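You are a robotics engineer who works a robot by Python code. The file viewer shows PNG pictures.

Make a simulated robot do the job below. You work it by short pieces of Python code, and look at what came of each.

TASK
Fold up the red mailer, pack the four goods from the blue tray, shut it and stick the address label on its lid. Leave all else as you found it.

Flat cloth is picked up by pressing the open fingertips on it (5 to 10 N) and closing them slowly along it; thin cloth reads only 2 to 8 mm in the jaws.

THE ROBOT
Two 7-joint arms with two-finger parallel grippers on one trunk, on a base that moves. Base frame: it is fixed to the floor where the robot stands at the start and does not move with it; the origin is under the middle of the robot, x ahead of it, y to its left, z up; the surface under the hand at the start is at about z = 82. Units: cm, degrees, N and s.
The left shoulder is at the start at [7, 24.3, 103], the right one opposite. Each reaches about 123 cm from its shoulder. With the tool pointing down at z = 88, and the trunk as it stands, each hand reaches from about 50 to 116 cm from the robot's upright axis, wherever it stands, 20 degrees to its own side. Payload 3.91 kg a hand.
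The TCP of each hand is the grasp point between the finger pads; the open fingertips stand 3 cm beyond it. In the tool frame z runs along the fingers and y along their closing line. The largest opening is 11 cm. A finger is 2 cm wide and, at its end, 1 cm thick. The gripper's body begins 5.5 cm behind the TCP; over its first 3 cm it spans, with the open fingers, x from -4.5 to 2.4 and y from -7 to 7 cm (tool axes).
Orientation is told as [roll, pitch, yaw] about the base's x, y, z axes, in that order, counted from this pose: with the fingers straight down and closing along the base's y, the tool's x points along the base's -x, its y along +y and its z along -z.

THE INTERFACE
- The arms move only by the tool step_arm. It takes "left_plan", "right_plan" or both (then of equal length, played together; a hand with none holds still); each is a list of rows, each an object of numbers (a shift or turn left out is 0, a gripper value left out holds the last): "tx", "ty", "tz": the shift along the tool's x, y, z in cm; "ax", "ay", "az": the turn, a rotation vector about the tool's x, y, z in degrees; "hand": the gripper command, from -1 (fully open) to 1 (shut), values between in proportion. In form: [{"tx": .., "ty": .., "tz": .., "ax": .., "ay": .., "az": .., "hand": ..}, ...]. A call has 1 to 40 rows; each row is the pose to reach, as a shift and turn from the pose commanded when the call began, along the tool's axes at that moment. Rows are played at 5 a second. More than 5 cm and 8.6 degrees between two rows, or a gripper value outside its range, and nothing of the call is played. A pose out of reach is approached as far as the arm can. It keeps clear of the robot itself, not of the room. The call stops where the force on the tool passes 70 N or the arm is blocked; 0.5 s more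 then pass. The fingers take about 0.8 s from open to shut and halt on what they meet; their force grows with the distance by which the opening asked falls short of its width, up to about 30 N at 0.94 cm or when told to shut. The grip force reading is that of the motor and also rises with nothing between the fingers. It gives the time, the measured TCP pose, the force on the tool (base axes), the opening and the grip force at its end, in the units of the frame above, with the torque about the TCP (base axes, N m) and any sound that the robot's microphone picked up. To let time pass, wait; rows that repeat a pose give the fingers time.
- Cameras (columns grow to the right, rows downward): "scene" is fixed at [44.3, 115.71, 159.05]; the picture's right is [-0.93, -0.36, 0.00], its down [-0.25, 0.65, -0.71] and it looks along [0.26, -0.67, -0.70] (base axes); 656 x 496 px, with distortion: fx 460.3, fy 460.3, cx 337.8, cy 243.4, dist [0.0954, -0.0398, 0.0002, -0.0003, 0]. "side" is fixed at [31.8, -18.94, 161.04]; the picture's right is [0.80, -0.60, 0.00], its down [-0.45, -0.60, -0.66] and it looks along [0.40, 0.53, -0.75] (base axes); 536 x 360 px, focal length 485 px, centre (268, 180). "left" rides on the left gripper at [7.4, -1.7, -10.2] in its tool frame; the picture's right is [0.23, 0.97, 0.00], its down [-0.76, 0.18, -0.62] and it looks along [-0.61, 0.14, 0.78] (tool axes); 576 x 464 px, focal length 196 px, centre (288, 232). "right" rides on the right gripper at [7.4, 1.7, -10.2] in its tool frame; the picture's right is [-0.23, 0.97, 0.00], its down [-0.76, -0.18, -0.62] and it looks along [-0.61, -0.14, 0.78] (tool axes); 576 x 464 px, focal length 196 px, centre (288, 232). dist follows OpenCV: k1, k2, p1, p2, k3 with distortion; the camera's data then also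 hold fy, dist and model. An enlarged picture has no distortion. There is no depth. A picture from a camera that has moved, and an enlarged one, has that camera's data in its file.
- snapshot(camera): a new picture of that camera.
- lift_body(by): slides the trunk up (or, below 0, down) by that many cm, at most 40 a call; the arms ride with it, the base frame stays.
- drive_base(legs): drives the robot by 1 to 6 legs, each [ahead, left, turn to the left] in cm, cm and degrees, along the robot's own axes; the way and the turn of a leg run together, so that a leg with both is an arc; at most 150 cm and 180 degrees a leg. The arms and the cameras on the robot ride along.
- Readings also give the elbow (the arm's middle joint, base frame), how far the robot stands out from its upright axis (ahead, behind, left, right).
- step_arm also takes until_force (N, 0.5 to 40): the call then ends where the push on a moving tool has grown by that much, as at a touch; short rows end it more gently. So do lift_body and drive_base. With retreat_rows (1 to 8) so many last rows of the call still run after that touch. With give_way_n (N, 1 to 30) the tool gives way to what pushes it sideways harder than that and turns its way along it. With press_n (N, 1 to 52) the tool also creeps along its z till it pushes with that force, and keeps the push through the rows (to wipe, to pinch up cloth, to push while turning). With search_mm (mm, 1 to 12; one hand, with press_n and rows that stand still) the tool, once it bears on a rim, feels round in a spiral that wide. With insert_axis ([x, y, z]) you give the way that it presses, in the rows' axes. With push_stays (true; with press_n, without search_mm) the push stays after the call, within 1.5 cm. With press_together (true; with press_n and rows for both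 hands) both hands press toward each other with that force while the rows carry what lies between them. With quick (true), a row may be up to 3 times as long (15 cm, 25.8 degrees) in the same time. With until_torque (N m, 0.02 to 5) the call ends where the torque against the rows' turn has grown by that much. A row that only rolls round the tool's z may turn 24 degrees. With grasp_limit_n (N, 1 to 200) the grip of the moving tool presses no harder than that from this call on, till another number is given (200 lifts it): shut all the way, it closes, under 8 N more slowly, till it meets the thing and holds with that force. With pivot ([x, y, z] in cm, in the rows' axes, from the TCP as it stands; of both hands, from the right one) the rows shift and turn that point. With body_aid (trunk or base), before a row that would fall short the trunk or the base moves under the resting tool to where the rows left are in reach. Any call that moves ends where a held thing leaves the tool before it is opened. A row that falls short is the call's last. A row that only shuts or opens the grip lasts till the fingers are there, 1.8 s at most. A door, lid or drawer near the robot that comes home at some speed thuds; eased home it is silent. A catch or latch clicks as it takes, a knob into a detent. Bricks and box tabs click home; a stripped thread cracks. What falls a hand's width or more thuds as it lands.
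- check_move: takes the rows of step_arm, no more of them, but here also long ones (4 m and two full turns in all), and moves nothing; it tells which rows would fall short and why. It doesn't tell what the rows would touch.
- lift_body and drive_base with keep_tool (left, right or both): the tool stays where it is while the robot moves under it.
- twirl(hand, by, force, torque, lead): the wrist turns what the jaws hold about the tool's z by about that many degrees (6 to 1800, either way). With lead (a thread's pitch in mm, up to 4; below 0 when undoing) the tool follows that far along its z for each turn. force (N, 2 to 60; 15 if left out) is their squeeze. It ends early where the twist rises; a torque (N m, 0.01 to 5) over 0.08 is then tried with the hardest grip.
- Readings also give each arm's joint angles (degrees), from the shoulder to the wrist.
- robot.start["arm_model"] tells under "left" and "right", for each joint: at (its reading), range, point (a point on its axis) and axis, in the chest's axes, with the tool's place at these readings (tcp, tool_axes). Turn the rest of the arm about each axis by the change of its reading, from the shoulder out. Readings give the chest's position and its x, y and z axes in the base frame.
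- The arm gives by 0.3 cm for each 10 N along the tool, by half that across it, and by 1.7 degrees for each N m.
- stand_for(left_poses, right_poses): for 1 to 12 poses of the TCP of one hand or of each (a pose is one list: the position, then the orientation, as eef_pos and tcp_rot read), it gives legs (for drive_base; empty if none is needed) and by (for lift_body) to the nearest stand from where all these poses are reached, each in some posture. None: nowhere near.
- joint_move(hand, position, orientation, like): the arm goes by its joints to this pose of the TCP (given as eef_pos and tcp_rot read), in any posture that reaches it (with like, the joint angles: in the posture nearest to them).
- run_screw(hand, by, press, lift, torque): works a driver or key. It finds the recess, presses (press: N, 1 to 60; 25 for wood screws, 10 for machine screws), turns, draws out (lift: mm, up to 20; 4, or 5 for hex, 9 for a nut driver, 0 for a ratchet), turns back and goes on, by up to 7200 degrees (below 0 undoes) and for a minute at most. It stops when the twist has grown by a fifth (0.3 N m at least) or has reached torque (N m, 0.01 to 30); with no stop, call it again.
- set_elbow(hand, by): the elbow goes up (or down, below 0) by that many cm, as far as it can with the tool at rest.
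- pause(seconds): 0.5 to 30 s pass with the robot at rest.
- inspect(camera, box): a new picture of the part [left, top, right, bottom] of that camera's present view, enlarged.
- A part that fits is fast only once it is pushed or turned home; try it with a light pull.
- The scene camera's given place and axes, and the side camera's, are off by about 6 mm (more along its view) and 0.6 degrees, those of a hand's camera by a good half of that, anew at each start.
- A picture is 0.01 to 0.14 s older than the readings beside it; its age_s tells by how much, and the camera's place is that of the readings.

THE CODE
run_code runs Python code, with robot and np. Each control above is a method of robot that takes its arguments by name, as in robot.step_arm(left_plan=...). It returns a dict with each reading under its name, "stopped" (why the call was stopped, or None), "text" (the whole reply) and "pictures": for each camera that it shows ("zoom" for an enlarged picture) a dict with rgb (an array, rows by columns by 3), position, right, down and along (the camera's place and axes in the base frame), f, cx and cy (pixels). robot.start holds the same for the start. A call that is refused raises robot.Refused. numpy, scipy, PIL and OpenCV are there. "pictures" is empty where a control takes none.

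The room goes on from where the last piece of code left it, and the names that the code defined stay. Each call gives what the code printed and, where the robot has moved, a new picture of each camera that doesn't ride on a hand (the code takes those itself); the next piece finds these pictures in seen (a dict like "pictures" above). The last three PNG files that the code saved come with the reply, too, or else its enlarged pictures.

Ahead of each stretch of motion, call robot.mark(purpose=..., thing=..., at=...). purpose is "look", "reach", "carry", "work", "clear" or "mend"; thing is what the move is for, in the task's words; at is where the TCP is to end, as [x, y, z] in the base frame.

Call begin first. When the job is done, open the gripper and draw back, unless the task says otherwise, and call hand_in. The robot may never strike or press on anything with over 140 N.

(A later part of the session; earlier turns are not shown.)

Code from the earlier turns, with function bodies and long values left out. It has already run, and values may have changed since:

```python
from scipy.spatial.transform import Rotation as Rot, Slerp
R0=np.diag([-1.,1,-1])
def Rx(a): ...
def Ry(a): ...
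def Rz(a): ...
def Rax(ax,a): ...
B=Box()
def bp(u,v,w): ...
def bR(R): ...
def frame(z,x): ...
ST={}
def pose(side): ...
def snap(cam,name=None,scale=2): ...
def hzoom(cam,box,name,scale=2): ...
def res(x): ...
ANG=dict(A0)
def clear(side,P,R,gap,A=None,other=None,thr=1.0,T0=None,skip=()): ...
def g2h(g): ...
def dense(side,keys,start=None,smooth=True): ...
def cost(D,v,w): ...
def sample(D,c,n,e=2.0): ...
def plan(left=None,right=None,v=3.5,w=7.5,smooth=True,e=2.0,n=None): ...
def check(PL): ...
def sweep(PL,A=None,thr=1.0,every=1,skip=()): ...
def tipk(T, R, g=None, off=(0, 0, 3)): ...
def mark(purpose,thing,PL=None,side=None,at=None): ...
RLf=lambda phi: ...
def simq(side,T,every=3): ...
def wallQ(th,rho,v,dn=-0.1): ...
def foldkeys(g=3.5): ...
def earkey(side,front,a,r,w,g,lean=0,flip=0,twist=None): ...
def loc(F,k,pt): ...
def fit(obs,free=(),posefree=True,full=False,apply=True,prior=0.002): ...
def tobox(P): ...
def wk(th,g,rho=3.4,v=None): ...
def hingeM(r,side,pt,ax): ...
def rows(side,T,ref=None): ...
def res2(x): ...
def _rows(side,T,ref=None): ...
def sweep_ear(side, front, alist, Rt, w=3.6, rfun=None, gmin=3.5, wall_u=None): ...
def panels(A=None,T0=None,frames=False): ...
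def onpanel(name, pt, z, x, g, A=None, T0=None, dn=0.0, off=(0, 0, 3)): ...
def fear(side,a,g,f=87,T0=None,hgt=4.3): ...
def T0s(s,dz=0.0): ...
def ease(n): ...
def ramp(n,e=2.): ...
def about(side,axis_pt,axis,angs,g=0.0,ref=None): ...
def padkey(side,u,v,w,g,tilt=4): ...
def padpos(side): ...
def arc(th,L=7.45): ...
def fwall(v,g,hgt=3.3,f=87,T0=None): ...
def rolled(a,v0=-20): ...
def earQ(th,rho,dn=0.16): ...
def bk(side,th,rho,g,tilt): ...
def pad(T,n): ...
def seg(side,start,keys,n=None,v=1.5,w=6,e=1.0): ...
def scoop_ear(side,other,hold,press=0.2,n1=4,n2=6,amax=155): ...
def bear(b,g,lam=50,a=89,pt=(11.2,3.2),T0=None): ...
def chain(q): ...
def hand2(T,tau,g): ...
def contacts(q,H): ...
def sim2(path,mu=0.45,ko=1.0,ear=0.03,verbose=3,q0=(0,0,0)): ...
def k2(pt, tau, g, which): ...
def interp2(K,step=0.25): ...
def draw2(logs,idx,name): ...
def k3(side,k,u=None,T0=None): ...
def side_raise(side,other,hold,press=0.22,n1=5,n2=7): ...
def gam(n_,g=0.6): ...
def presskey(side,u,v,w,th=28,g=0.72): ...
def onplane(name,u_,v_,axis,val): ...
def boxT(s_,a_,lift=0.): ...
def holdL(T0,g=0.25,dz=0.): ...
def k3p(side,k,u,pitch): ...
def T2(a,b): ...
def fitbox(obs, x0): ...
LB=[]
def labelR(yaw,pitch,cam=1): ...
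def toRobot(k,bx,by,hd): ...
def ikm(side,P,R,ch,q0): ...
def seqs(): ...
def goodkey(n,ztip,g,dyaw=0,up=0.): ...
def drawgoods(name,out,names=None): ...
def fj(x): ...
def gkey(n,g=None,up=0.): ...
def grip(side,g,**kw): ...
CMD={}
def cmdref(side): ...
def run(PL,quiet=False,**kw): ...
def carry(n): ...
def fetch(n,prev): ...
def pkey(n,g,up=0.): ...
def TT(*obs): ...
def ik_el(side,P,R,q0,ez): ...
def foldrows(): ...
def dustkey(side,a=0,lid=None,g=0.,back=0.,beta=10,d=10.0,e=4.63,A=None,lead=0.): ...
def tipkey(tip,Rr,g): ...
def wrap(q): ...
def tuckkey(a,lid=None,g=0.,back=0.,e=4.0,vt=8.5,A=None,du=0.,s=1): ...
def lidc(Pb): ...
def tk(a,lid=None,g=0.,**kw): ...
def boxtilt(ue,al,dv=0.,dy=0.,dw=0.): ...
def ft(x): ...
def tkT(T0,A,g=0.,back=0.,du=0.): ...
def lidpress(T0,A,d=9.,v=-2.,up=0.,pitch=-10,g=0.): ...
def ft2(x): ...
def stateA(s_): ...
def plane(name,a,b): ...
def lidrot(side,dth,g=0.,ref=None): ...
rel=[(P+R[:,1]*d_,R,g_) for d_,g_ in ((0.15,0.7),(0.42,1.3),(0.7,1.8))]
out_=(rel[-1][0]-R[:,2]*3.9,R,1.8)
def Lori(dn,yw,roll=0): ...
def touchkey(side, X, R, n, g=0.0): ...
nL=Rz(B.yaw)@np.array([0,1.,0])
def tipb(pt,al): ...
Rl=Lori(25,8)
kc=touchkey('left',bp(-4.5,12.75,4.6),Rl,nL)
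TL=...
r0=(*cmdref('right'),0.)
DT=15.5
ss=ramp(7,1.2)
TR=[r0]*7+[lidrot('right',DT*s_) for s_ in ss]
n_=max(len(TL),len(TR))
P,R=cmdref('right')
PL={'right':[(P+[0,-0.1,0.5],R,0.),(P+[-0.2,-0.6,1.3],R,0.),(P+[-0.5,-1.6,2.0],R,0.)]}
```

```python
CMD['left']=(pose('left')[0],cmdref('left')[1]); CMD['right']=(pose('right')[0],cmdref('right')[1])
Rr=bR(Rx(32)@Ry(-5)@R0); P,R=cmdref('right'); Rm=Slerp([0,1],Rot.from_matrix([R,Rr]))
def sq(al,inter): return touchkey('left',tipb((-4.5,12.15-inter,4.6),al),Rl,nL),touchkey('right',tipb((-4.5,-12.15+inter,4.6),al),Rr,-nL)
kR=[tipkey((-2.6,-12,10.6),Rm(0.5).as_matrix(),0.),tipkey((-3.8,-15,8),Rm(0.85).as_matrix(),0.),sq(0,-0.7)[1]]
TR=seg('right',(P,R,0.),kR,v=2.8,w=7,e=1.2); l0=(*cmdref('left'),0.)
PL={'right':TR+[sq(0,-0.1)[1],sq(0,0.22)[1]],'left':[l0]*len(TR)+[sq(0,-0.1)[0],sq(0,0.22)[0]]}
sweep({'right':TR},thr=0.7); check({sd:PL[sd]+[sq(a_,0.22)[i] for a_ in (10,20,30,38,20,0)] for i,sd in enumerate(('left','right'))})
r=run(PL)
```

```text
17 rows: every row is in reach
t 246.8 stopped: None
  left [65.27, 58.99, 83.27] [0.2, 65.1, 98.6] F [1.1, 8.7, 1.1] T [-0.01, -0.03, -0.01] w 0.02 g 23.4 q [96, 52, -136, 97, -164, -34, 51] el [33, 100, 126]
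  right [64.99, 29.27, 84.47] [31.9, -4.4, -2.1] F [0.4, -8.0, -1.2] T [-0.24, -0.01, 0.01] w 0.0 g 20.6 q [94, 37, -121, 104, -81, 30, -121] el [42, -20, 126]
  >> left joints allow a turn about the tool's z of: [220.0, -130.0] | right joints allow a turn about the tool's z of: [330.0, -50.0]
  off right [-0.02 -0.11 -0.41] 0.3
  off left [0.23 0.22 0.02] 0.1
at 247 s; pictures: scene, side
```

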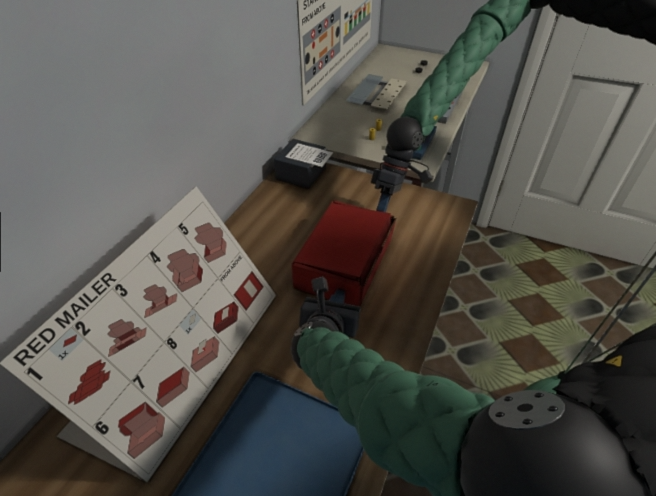

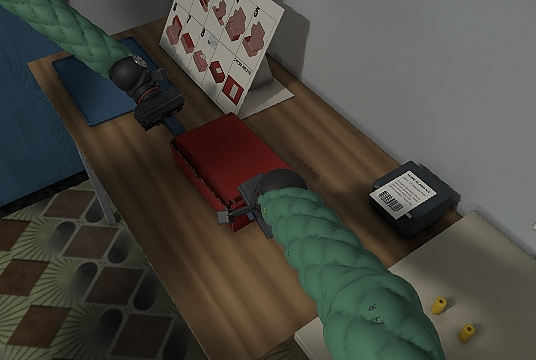

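```python
ss=ramp(9,1.5); KK=[sq(38*s_,0.32) for s_ in ss]
PL={'left':[k_[0] for k_ in KK],'right':[k_[1] for k_ in KK]}
mark('mend','goods in the red mailer, to be slid clear of the tuck flap',PL,'left'); r=run(PL)
hzoom('scene',[270,170,420,320],'m5'); gam('m5',0.5); snap('left','a2'); gam('a2',0.5); hzoom('side',[150,90,330,230],'m2'); gam('m2',0.5)
```

```text
t 249.0 stopped: None
  left [70.95, 59.07, 90.11] [0.2, 65.0, 98.6] F [0.5, 7.6, -0.8] T [0.05, -0.01, -0.01] w 0.02 g 22.4 q [102, 49, -138, 94, -164, -38, 58] el [35, 98, 130]
  right [70.68, 29.3, 91.18] [31.8, -4.3, -2.1] F [-0.5, -7.6, -1.2] T [-0.21, 0.02, -0.05] w 0.0 g 20.3 q [96, 36, -116, 99, -72, 38, -128] el [42, -19, 127]
  >> left joints allow a turn about the tool's z of: [230.0, -120.0] | right joints allow a turn about the tool's z of: [340.0, -40.0]
  off left [0.22 0.37 0.1 ] 0.1
  off right [-0.01 -0.22 -0.46] 0.3
at 249 s; pictures: scene, side, m5.png, a2.png, m2.png
```

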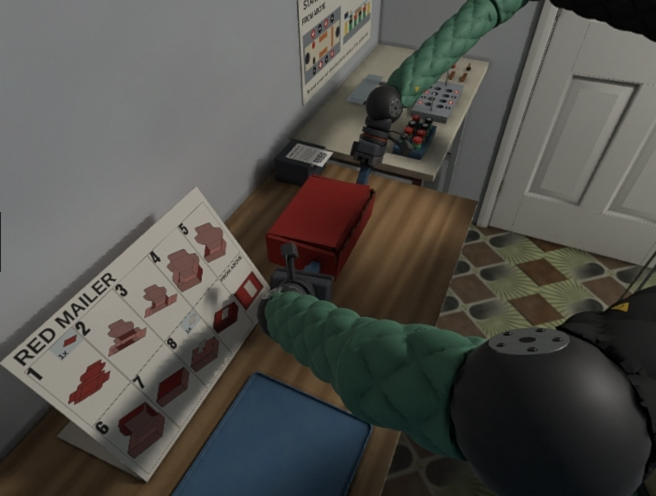

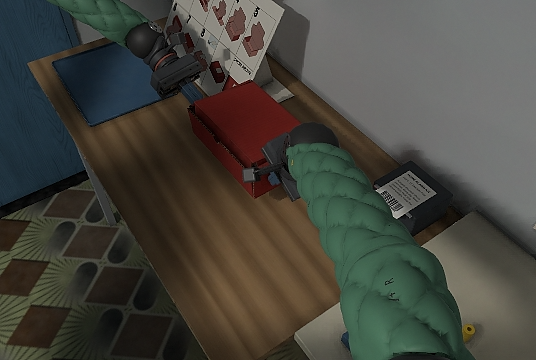

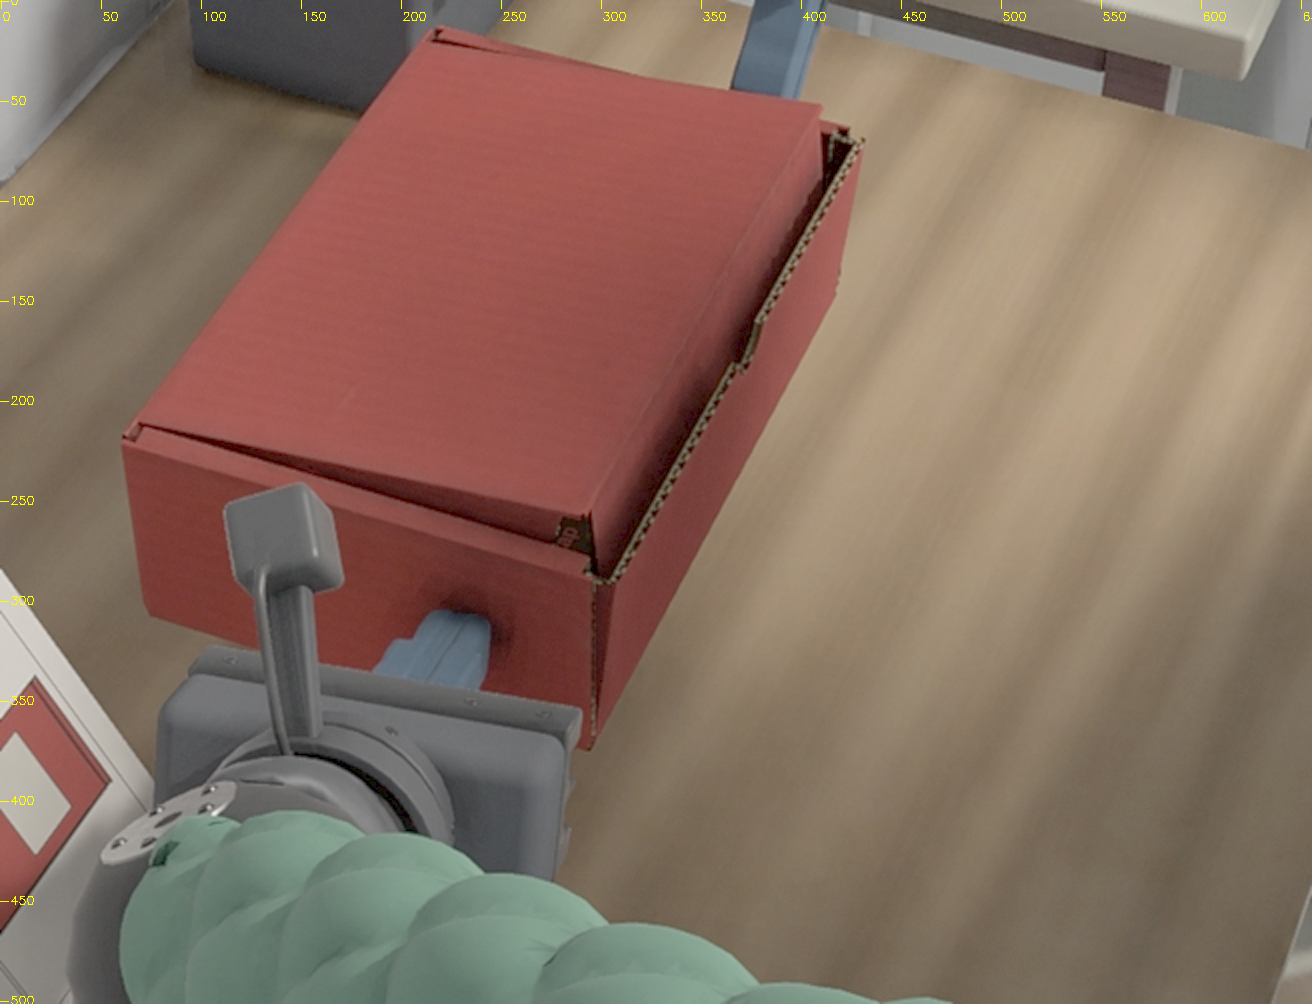

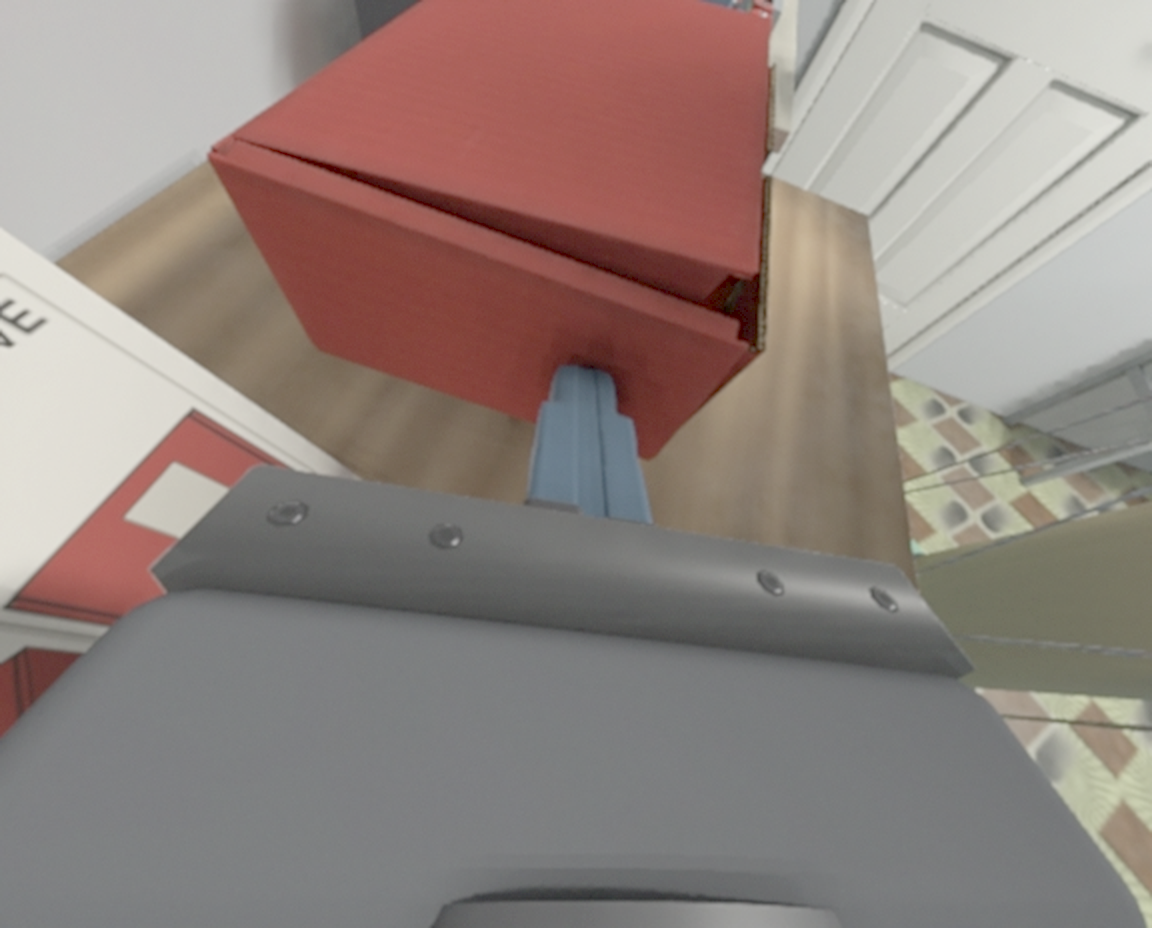

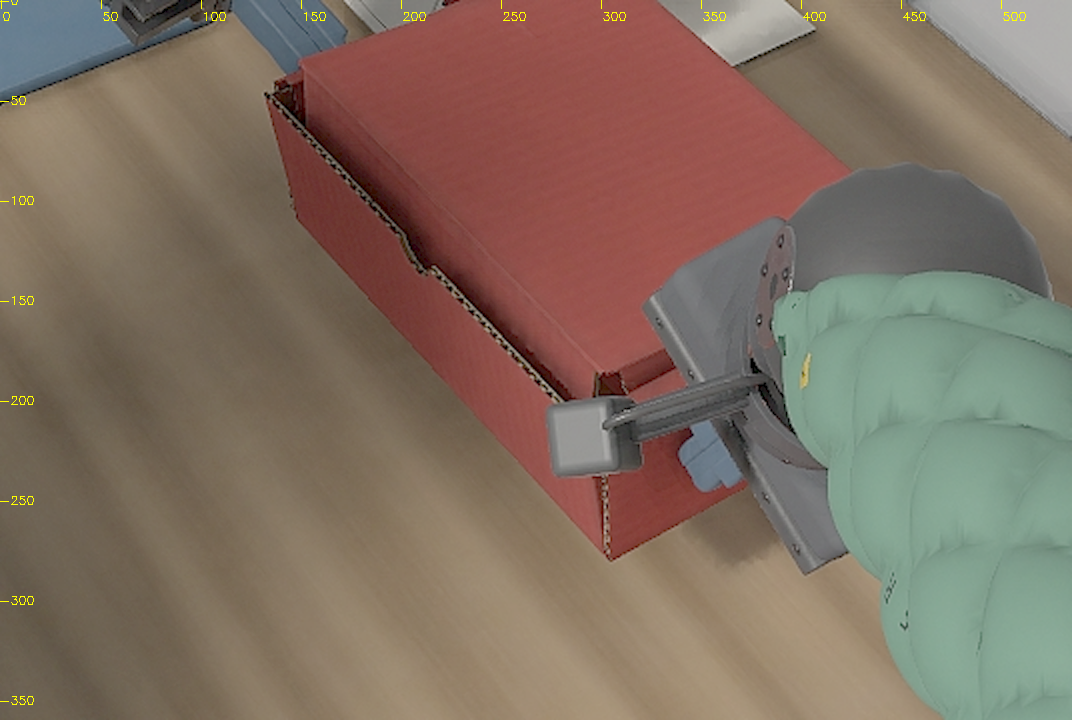

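```python
axv_=Rz(B.yaw)@np.array([0,1.,0]); Cc=tipb((-4.5,0,4.6),38)
def rigid(sd,pt,a_,ref=None): 
    P,R=ref or cmdref(sd); M=Rax(axv_,a_); return (pt+M@(P-pt),M@R,0.)
ss=ramp(8,1.2); PL={sd:[rigid(sd,Cc,37*s_) for s_ in ss] for sd in ('left','right')}
for sd in PL: PL[sd]+=[PL[sd][-1]]
Eb=bp(8.15,0,-0.27)
check({sd:PL[sd]+[rigid(sd,Eb,-a_,PL[sd][-1][:2]) for a_ in (10,20,30,37)] for sd in PL})
mark('mend','goods in the red mailer, to be slid clear of the tuck flap',PL,'left'); r=run(PL)
hzoom('scene',[260,160,420,320],'m5'); gam('m5',0.5); snap('left','a2'); gam('a2',0.5); hzoom('side',[150,70,330,230],'m2'); gam('m2',0.5)
```

```text
13 rows: every row is in reach
t 251.3 stopped: None
  left [71.09, 59.04, 89.69] [55.1, 43.5, 144.8] F [-0.4, 8.8, -1.1] T [0.04, 0.01, 0.0] w 0.02 g 23.2 q [104, 40, -147, 85, -163, -58, 91] el [40, 92, 133]
  right [71.82, 29.29, 90.7] [29.8, 32.4, -2.6] F [0.0, -8.5, -1.3] T [-0.17, 0.06, 0.08] w 0.0 g 20.2 q [88, 30, -108, 80, -43, 70, -136] el [46, -14, 122]
  >> left joints allow a turn about the tool's z of: [260.0, -80.0] | right joints allow a turn about the tool's z of: [330.0, -40.0]
  off left [0.21 0.33 0.02] 0.3
  off right [-0.06 -0.24 -0.41] 0.6
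at 251 s; pictures: scene, side, m5.png, a2.png, m2.png
```

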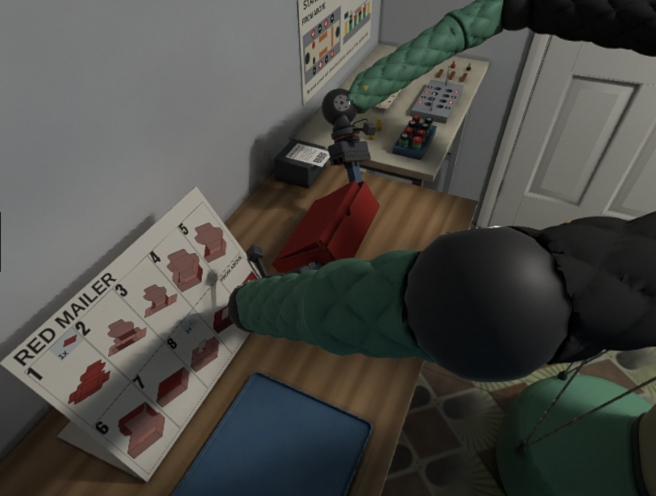

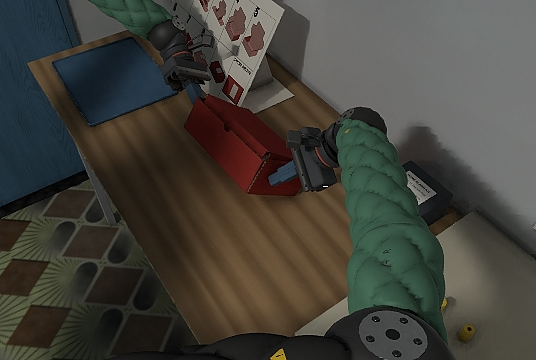

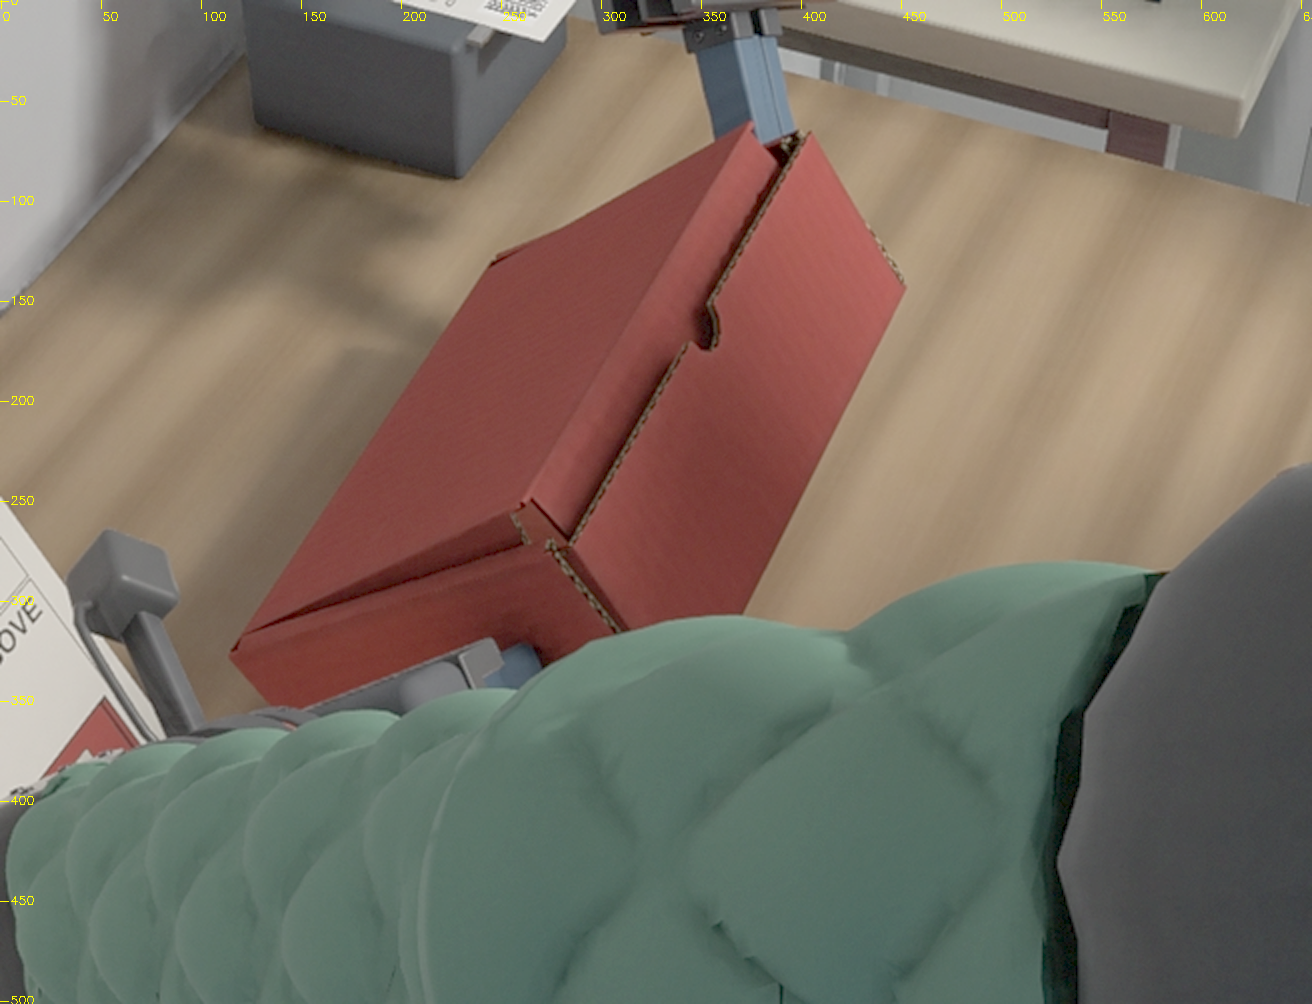

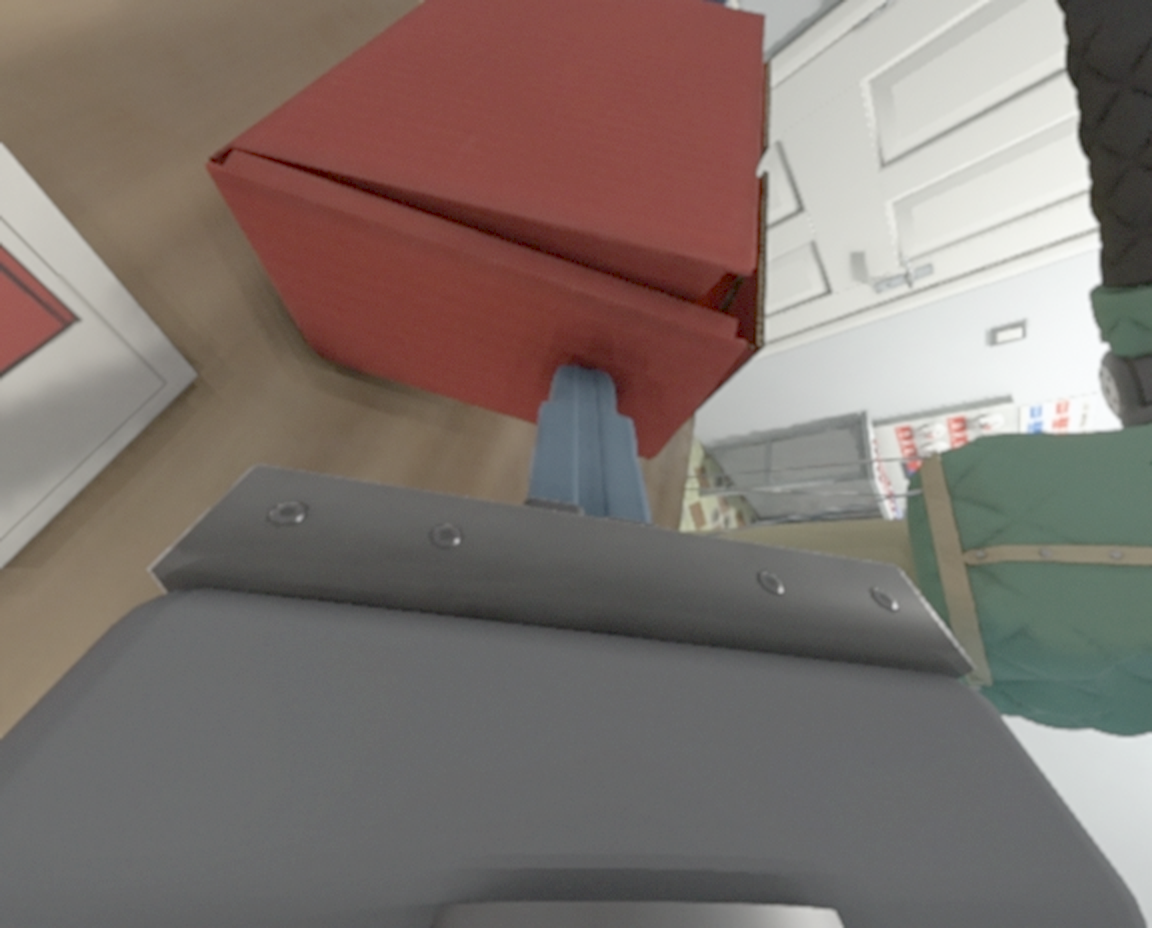

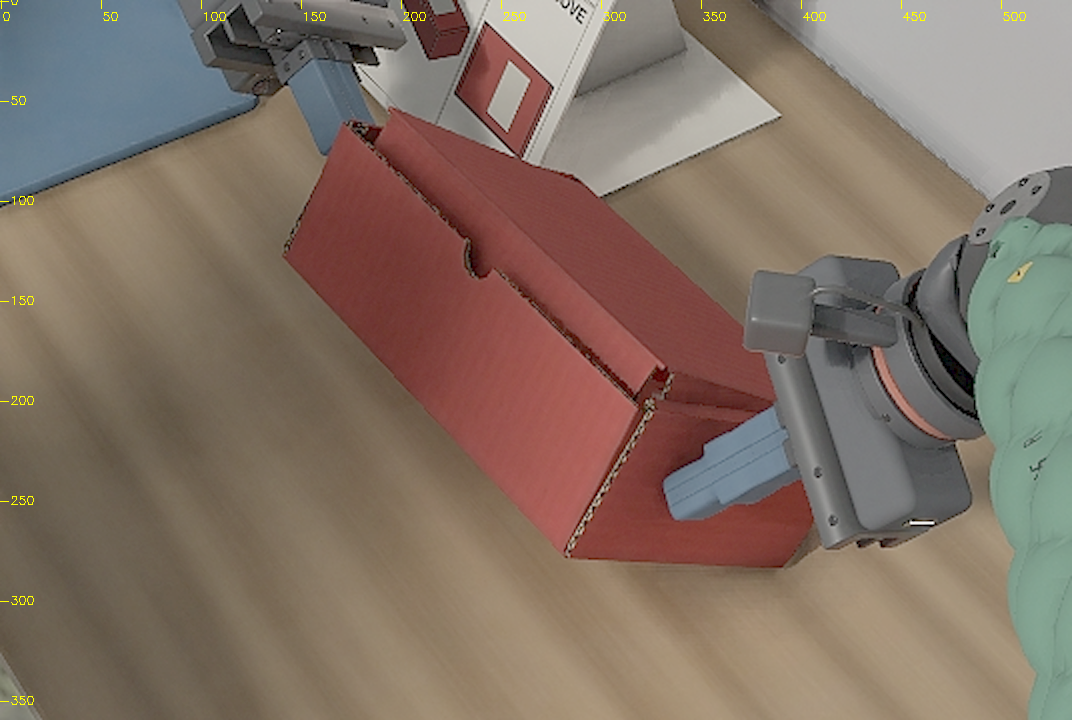

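```python
hzoom('left',[335,122,395,172],'n2'); gam('n2',0.4)
snap('right','a3'); gam('a3',0.5)
print(ST['text'][-300:])
```

```text
ow a turn about the tool's z of: [330.0, -40.0]
trunk travel left (down, up): [-69.4, 24.6]
robot x, y, heading: [-9.67, 34.35, -0.4]
stands out: [97.0, 27.0, 67.1, 57.8]
chest position: [-8.38, 34.64, 125.03]
chest axes: [[0.9999, -0.0027, -0.0114], [0.0027, 1.0, -0.0013], [0.0114, 0.0013, 0.9999]]
at 251 s; pictures: n2.png, a3.png
```

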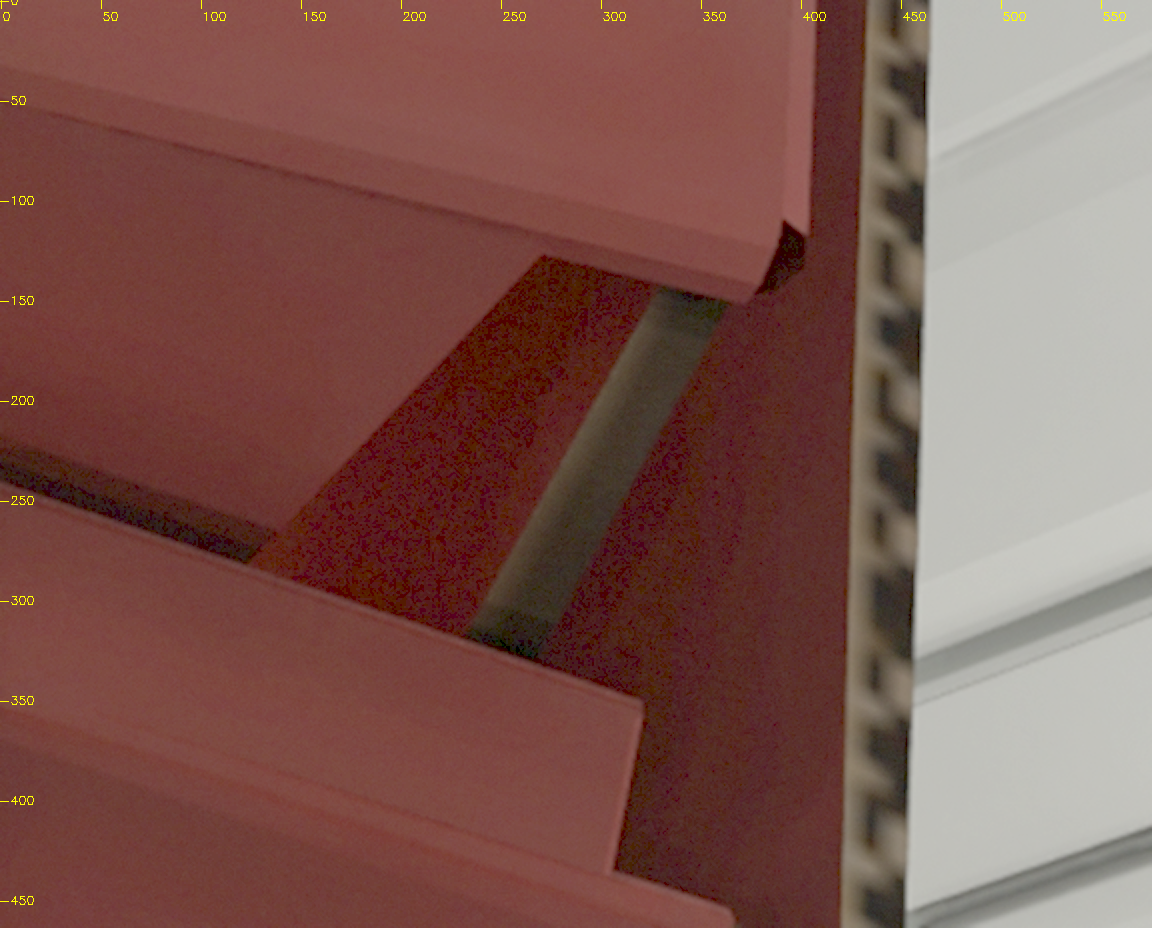

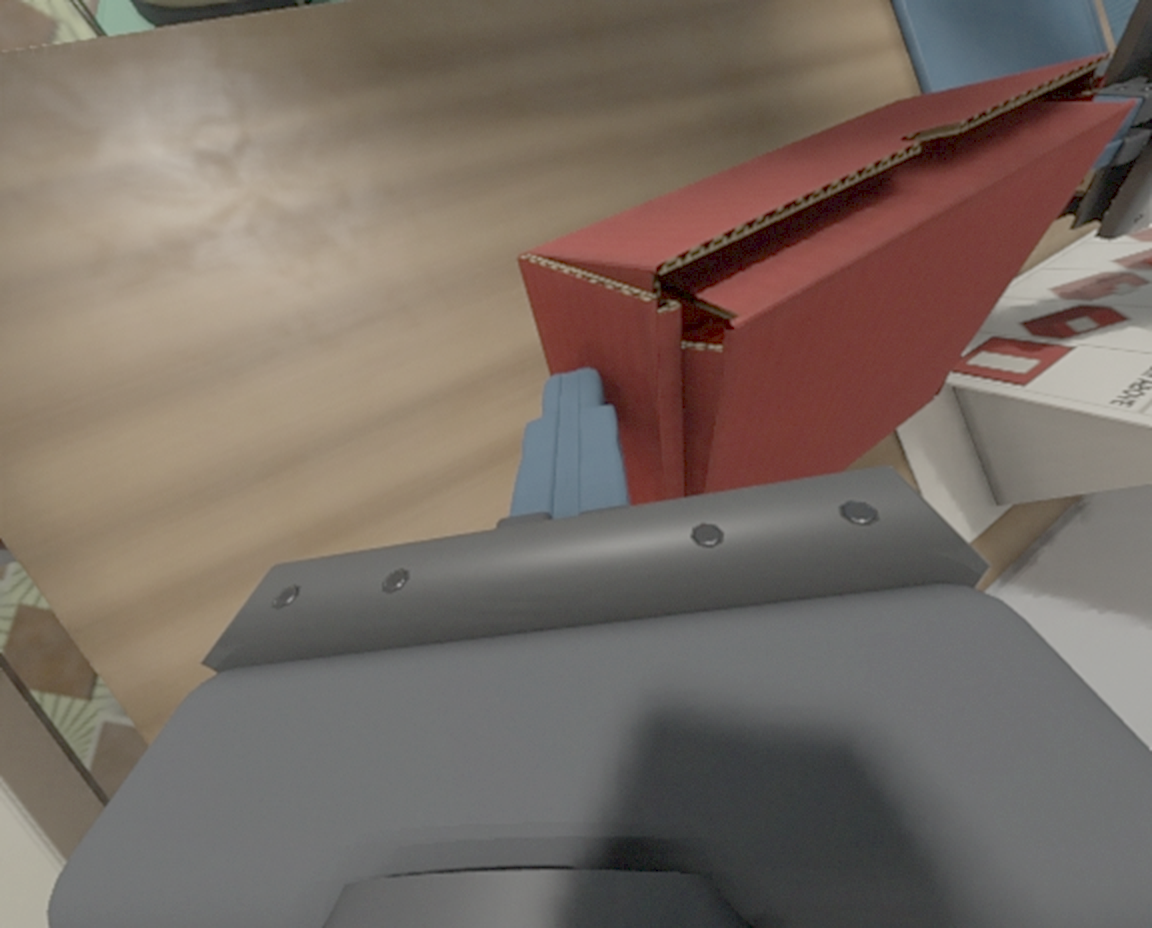

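```python
ss=ramp(9,1.8); PL={sd:[rigid(sd,Eb,-37*s_) for s_ in ss] for sd in ('left','right')}
for sd in PL: PL[sd]=[(k_[0]-[0,0,0.12*s_],k_[1],0.) for k_,s_ in zip(PL[sd],ss)]
mark('mend','red mailer, set flat again',PL,'left'); r=run(PL)
hzoom('scene',[280,180,420,320],'m5'); gam('m5',0.5); snap('left','a2'); gam('a2',0.5); hzoom('side',[150,90,330,240],'m2'); gam('m2',0.5)
```

```text
t 253.4 stopped: None
  left [65.37, 59.14, 83.31] [0.1, 64.7, 98.2] F [-0.2, 8.7, -0.4] T [0.07, -0.01, 0.02] w 0.02 g 23.3 q [95, 52, -136, 97, -166, -34, 52] el [33, 100, 126]
  right [64.95, 29.27, 84.66] [31.9, -4.3, -2.1] F [0.7, -8.9, -0.6] T [-0.18, 0.04, 0.02] w 0.0 g 20.2 q [94, 36, -122, 104, -80, 30, -122] el [42, -20, 126]
  >> left joints allow a turn about the tool's z of: [220.0, -130.0] | right joints allow a turn about the tool's z of: [330.0, -50.0]
  off left [ 0.24  0.47 -0.04] 0.4
  off right [-0.15 -0.21 -0.32] 0.3
at 253 s; pictures: scene, side, m5.png, a2.png, m2.png
```

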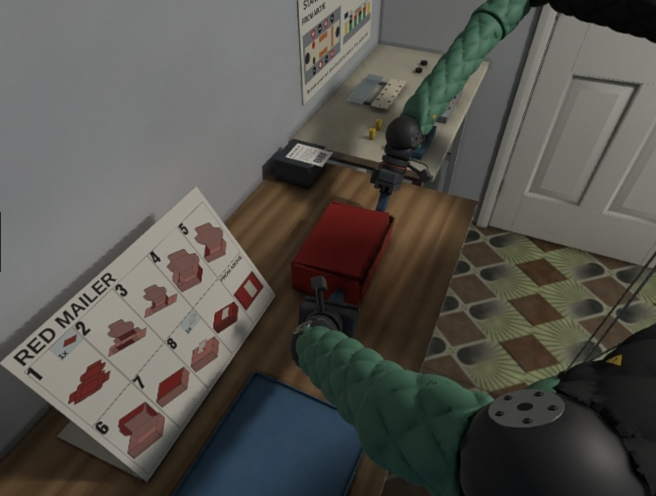

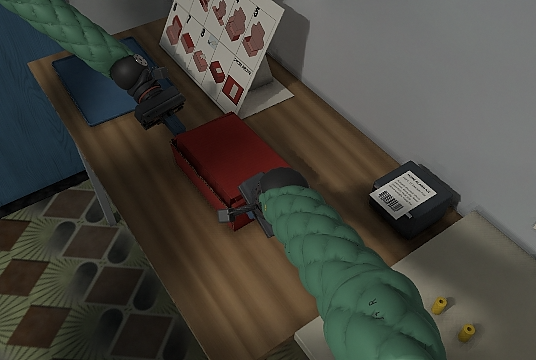

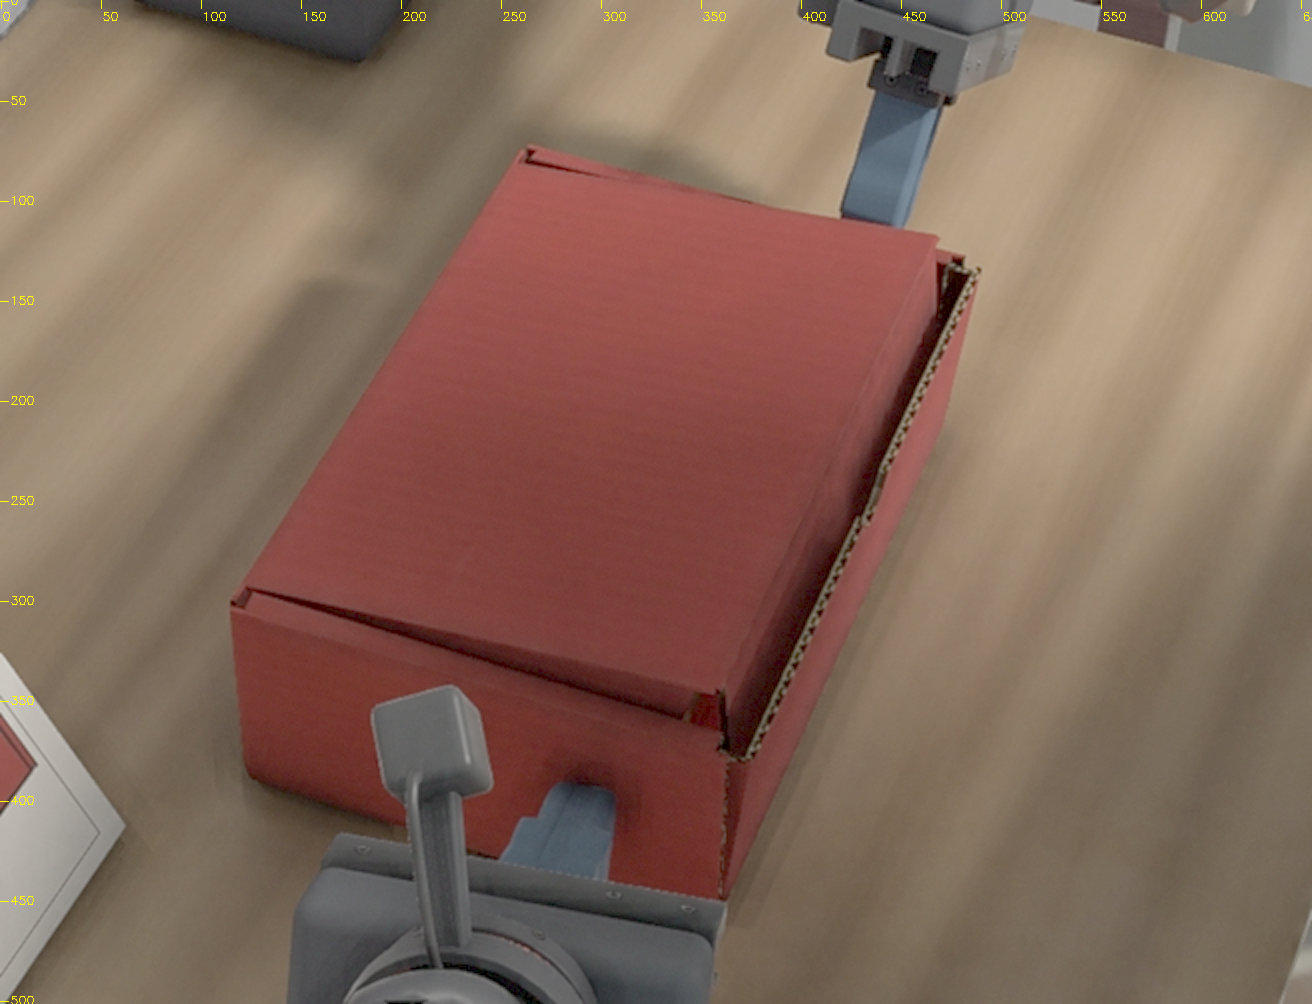

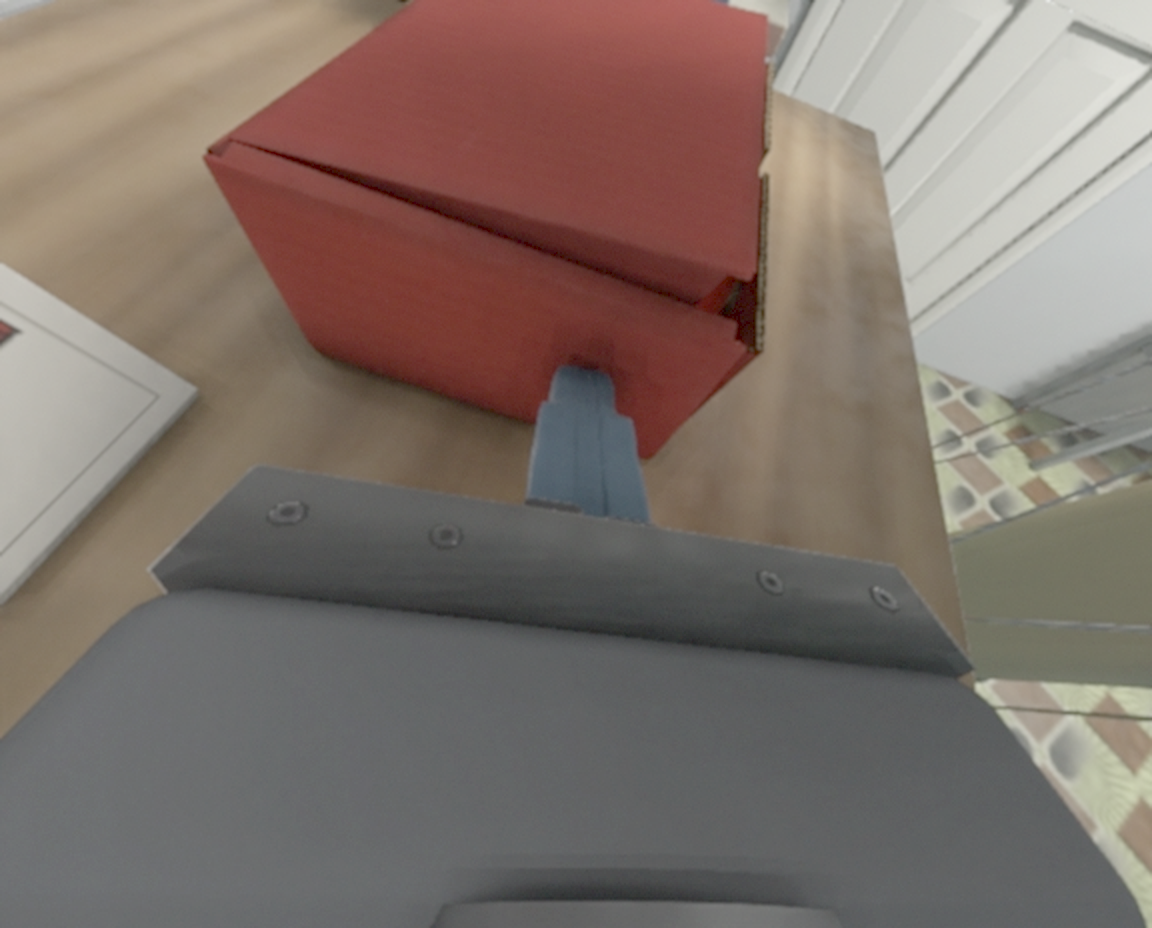

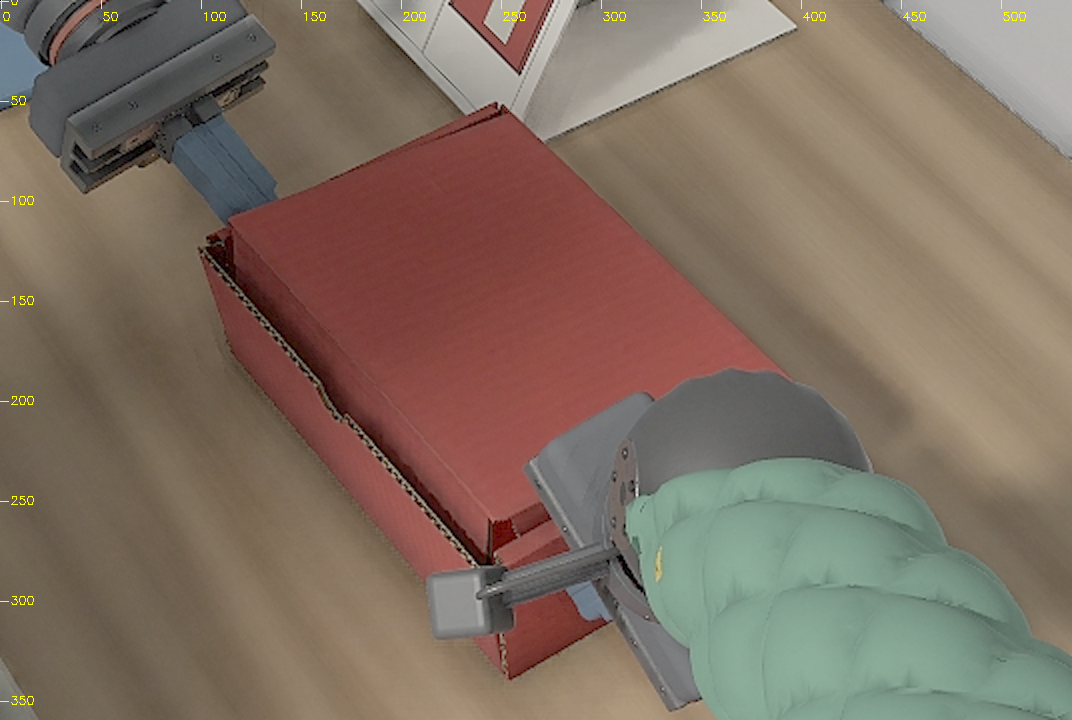

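```python
ch=np.array(ST['chest position']); CA=np.array(ST['chest axes']).T
LN0=(LB[2]+LB[3])/2; LF0=(LB[0]+LB[1])/2; LY=np.degrees(np.arctan2(*(LF0-LN0)[[1,0]])); print(LN0.round(2),LF0.round(2),LY.round(1),np.linalg.norm(LF0-LN0).round(2))
def labkey(depth,pitch,cam,g,up=0.,back=0.):
    R=labelR(LY,pitch,cam); tip=LN0+Rz(LY)@[depth,0,up]; return (tip-R@np.array([0,0,3+back]),R,g)
for cam in (1,-1):
    for nm_,k_ in (('pick',labkey(1.9,10,cam,0)),('place',(bp(-6.3,0,9.5),labelR(0.4,15,cam),0))):
        q=np.array([70,35,-100,90,0,-45,0.]); o_=[]
        for ez in (105,113,121,129):
            q,e_=ik_el('right',k_[0],k_[1],q,ez); o_.append((ez,wrap(q).round(0).astype(int).tolist()))
        print(cam,nm_,o_)
P,R=cmdref('left')
for dn,yw in ((33,8),(38,30),(40,50),(45,60)):
    Rl2=Lori(dn,yw); up_=np.array([0,0,1.])
    kL=[(P+nL*1.2+[0,0,0.3],R,0.),(P+nL*1.6+[0,0,4.5],R,0.),touchkey('left',bp(-5.0,7,11.0),Slerp([0,1],Rot.from_matrix([R,Rl2]))(0.7).as_matrix(),up_),touchkey('left',bp(-5.5,2,9.9),Rl2,up_),touchkey('left',bp(-5.6,2,7.5),Rl2,up_)]
    T=seg('left',(P,R,0.),kL,v=2,w=7)+[touchkey('left',bp(*x_),Rl2,up_) for x_ in ((3,4,10),(4,0,7.7),(0,0,7.7),(-5,0,7.7),(-5,-3,7.7),(5,-3,7.7))]
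    r_=robot.check_move(left_plan=rows('left',T)); print(dn,yw,r_['text'][:200],clear('left',*T[-1],A={'lid':90.3},thr=1.5,skip=()))
```

```text
[85.35 14.66 85.5 ] [96.66 14.11 85.54] -2.8 11.33
1 pick [(105, [63, 40, -91, 93, -21, -58, -167]), (113, [76, 38, -110, 93, -17, -61, -154]), (121, [88, 33, -128, 93, -13, -64, -141]), (129, [98, 23, -147, 93, -6, -67, -126])]
1 place [(105, [69, 20, -104, 110, -11, -91, -167]), (113, [79, 16, -116, 110, -4, -93, -156]), (121, [88, 11, -126, 110, 4, -93, -144]), (129, [97, 3, -137, 110, 13, -91, -132])]
-1 pick [(105, [63, 40, -91, 93, -21, -58, 13]), (113, [76, 38, -110, 93, -17, -61, 26]), (121, [88, 33, -128, 93, -13, -64, 39]), (129, [98, 23, -147, 93, -6, -67, 54])]
-1 place [(105, [69, 20, -104, 110, -11, -91, 13]), (113, [79, 16, -116, 110, -4, -93, 24]), (121, [88, 11, -126, 110, 4, -93, 36]), (129, [97, 3, -137, 110, 13, -91, 48])]
33 8 every row is in reach ['tip+1/lid:0.1', 'tip-1/lid:0.1']
38 30 every row is in reach ['tip+1/lid:0.1', 'tip-1/lid:0.1']
40 50 every row is in reach ['tip+1/lid:0.1', 'tip-1/lid:0.1']
45 60 every row is in reach ['tip+1/lid:0.1', 'tip-1/lid:0.1']
at 253 s; pictures: scene, side
```

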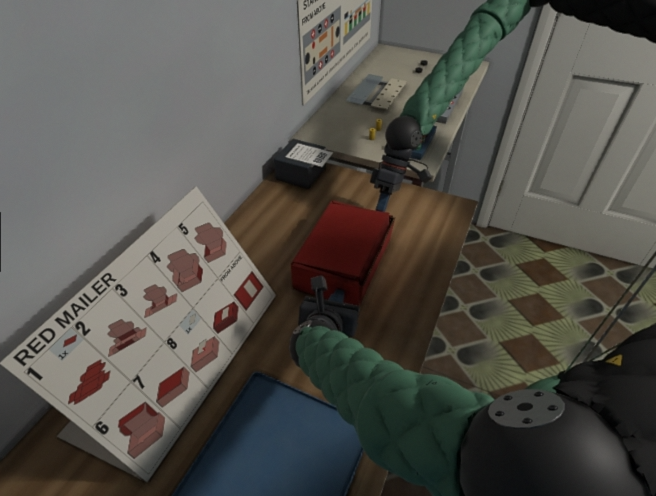

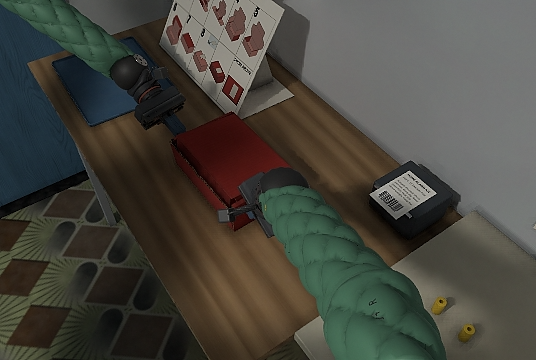

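```python
B.c[0]+=0.2
CMD['left']=(cmdref('left')[0]+[0.24,0.2,-0.04],cmdref('left')[1]); CMD['right']=(cmdref('right')[0]+[-0.1,-0.05,-0.3],cmdref('right')[1])
P,R=cmdref('left'); Rl2=Lori(38,20); up_=np.array([0,0,1.])
def lidL(u_,v_,w_): return touchkey('left',bp(u_,v_,w_),Rl2,up_)
kL=[(P+nL*1.2+[0,0,0.1],R,0.),(P+nL*1.7+[0,0,4.6],R,0.),touchkey('left',bp(-5.0,8,11.0),Slerp([0,1],Rot.from_matrix([R,Rl2]))(0.7).as_matrix(),up_),lidL(-5.3,1.2,10.4),lidL(-5.4,1,9.4)]
TL=seg('left',(P,R,0.),kL,v=2.4,w=7,e=1.5)+[lidL(-5.42,1,8.9),lidL(-5.46,1,8.4),lidL(-5.48,1,7.95),lidL(-5.48,1,7.6),lidL(-5.48,1,7.5)]
P,R=cmdref('right'); Rr2=Ry(-14)@R
kR=[(P-nL*1.2+[0,0,0.1],R,0.),(P+[0.8,-4,2.2],Ry(-6)@R,1.5),(P+[2.5,-7.5,4.5],Rr2,2.8)]
TR=pad(seg('right',(P,R,0.),kR,v=1.6,w=5,e=1.5),len(TL))
PL={'left':TL,'right':TR}; sweep({'left':TL[:-5]},thr=0.6); check(PL)
mark('work','lid of the red mailer, pressed shut',PL,'left'); r=run(PL)
hzoom('scene',[280,180,420,320],'m5'); gam('m5',0.5); snap('left','a2'); gam('a2',0.5); hzoom('side',[150,90,330,240],'m2'); gam('m2',0.5)
```

```text
10 left ['tip+1/lid:0.2', 'tip-1/lid:0.3']
16 rows: every row is in reach
t 257.6 stopped: None
  left [63.21, 46.1, 88.25] [-0.1, 52.0, 110.4] F [-0.2, 0.2, 2.2] T [-0.05, -0.02, 0.02] w 0.02 g 23.5 q [105, 43, -139, 112, -145, -3, 49] el [38, 93, 133]
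  right [67.66, 21.78, 89.35] [32.5, -18.3, -2.3] F [0.3, 0.0, -0.8] T [-0.01, -0.01, 0.01] w 2.8 g 0.0 q [99, 44, -124, 108, -95, 25, -119] el [38, -25, 129]
  >> left joints allow a turn about the tool's z of: [240.0, -160.0] | right joints allow a turn about the tool's z of: [290.0, -50.0]
  off left [-0.11 -0.21 -0.05] 0.1
  off right [ 0.16 -0.15  0.17] 0.2
at 258 s; pictures: scene, side, m5.png, a2.png, m2.png
```

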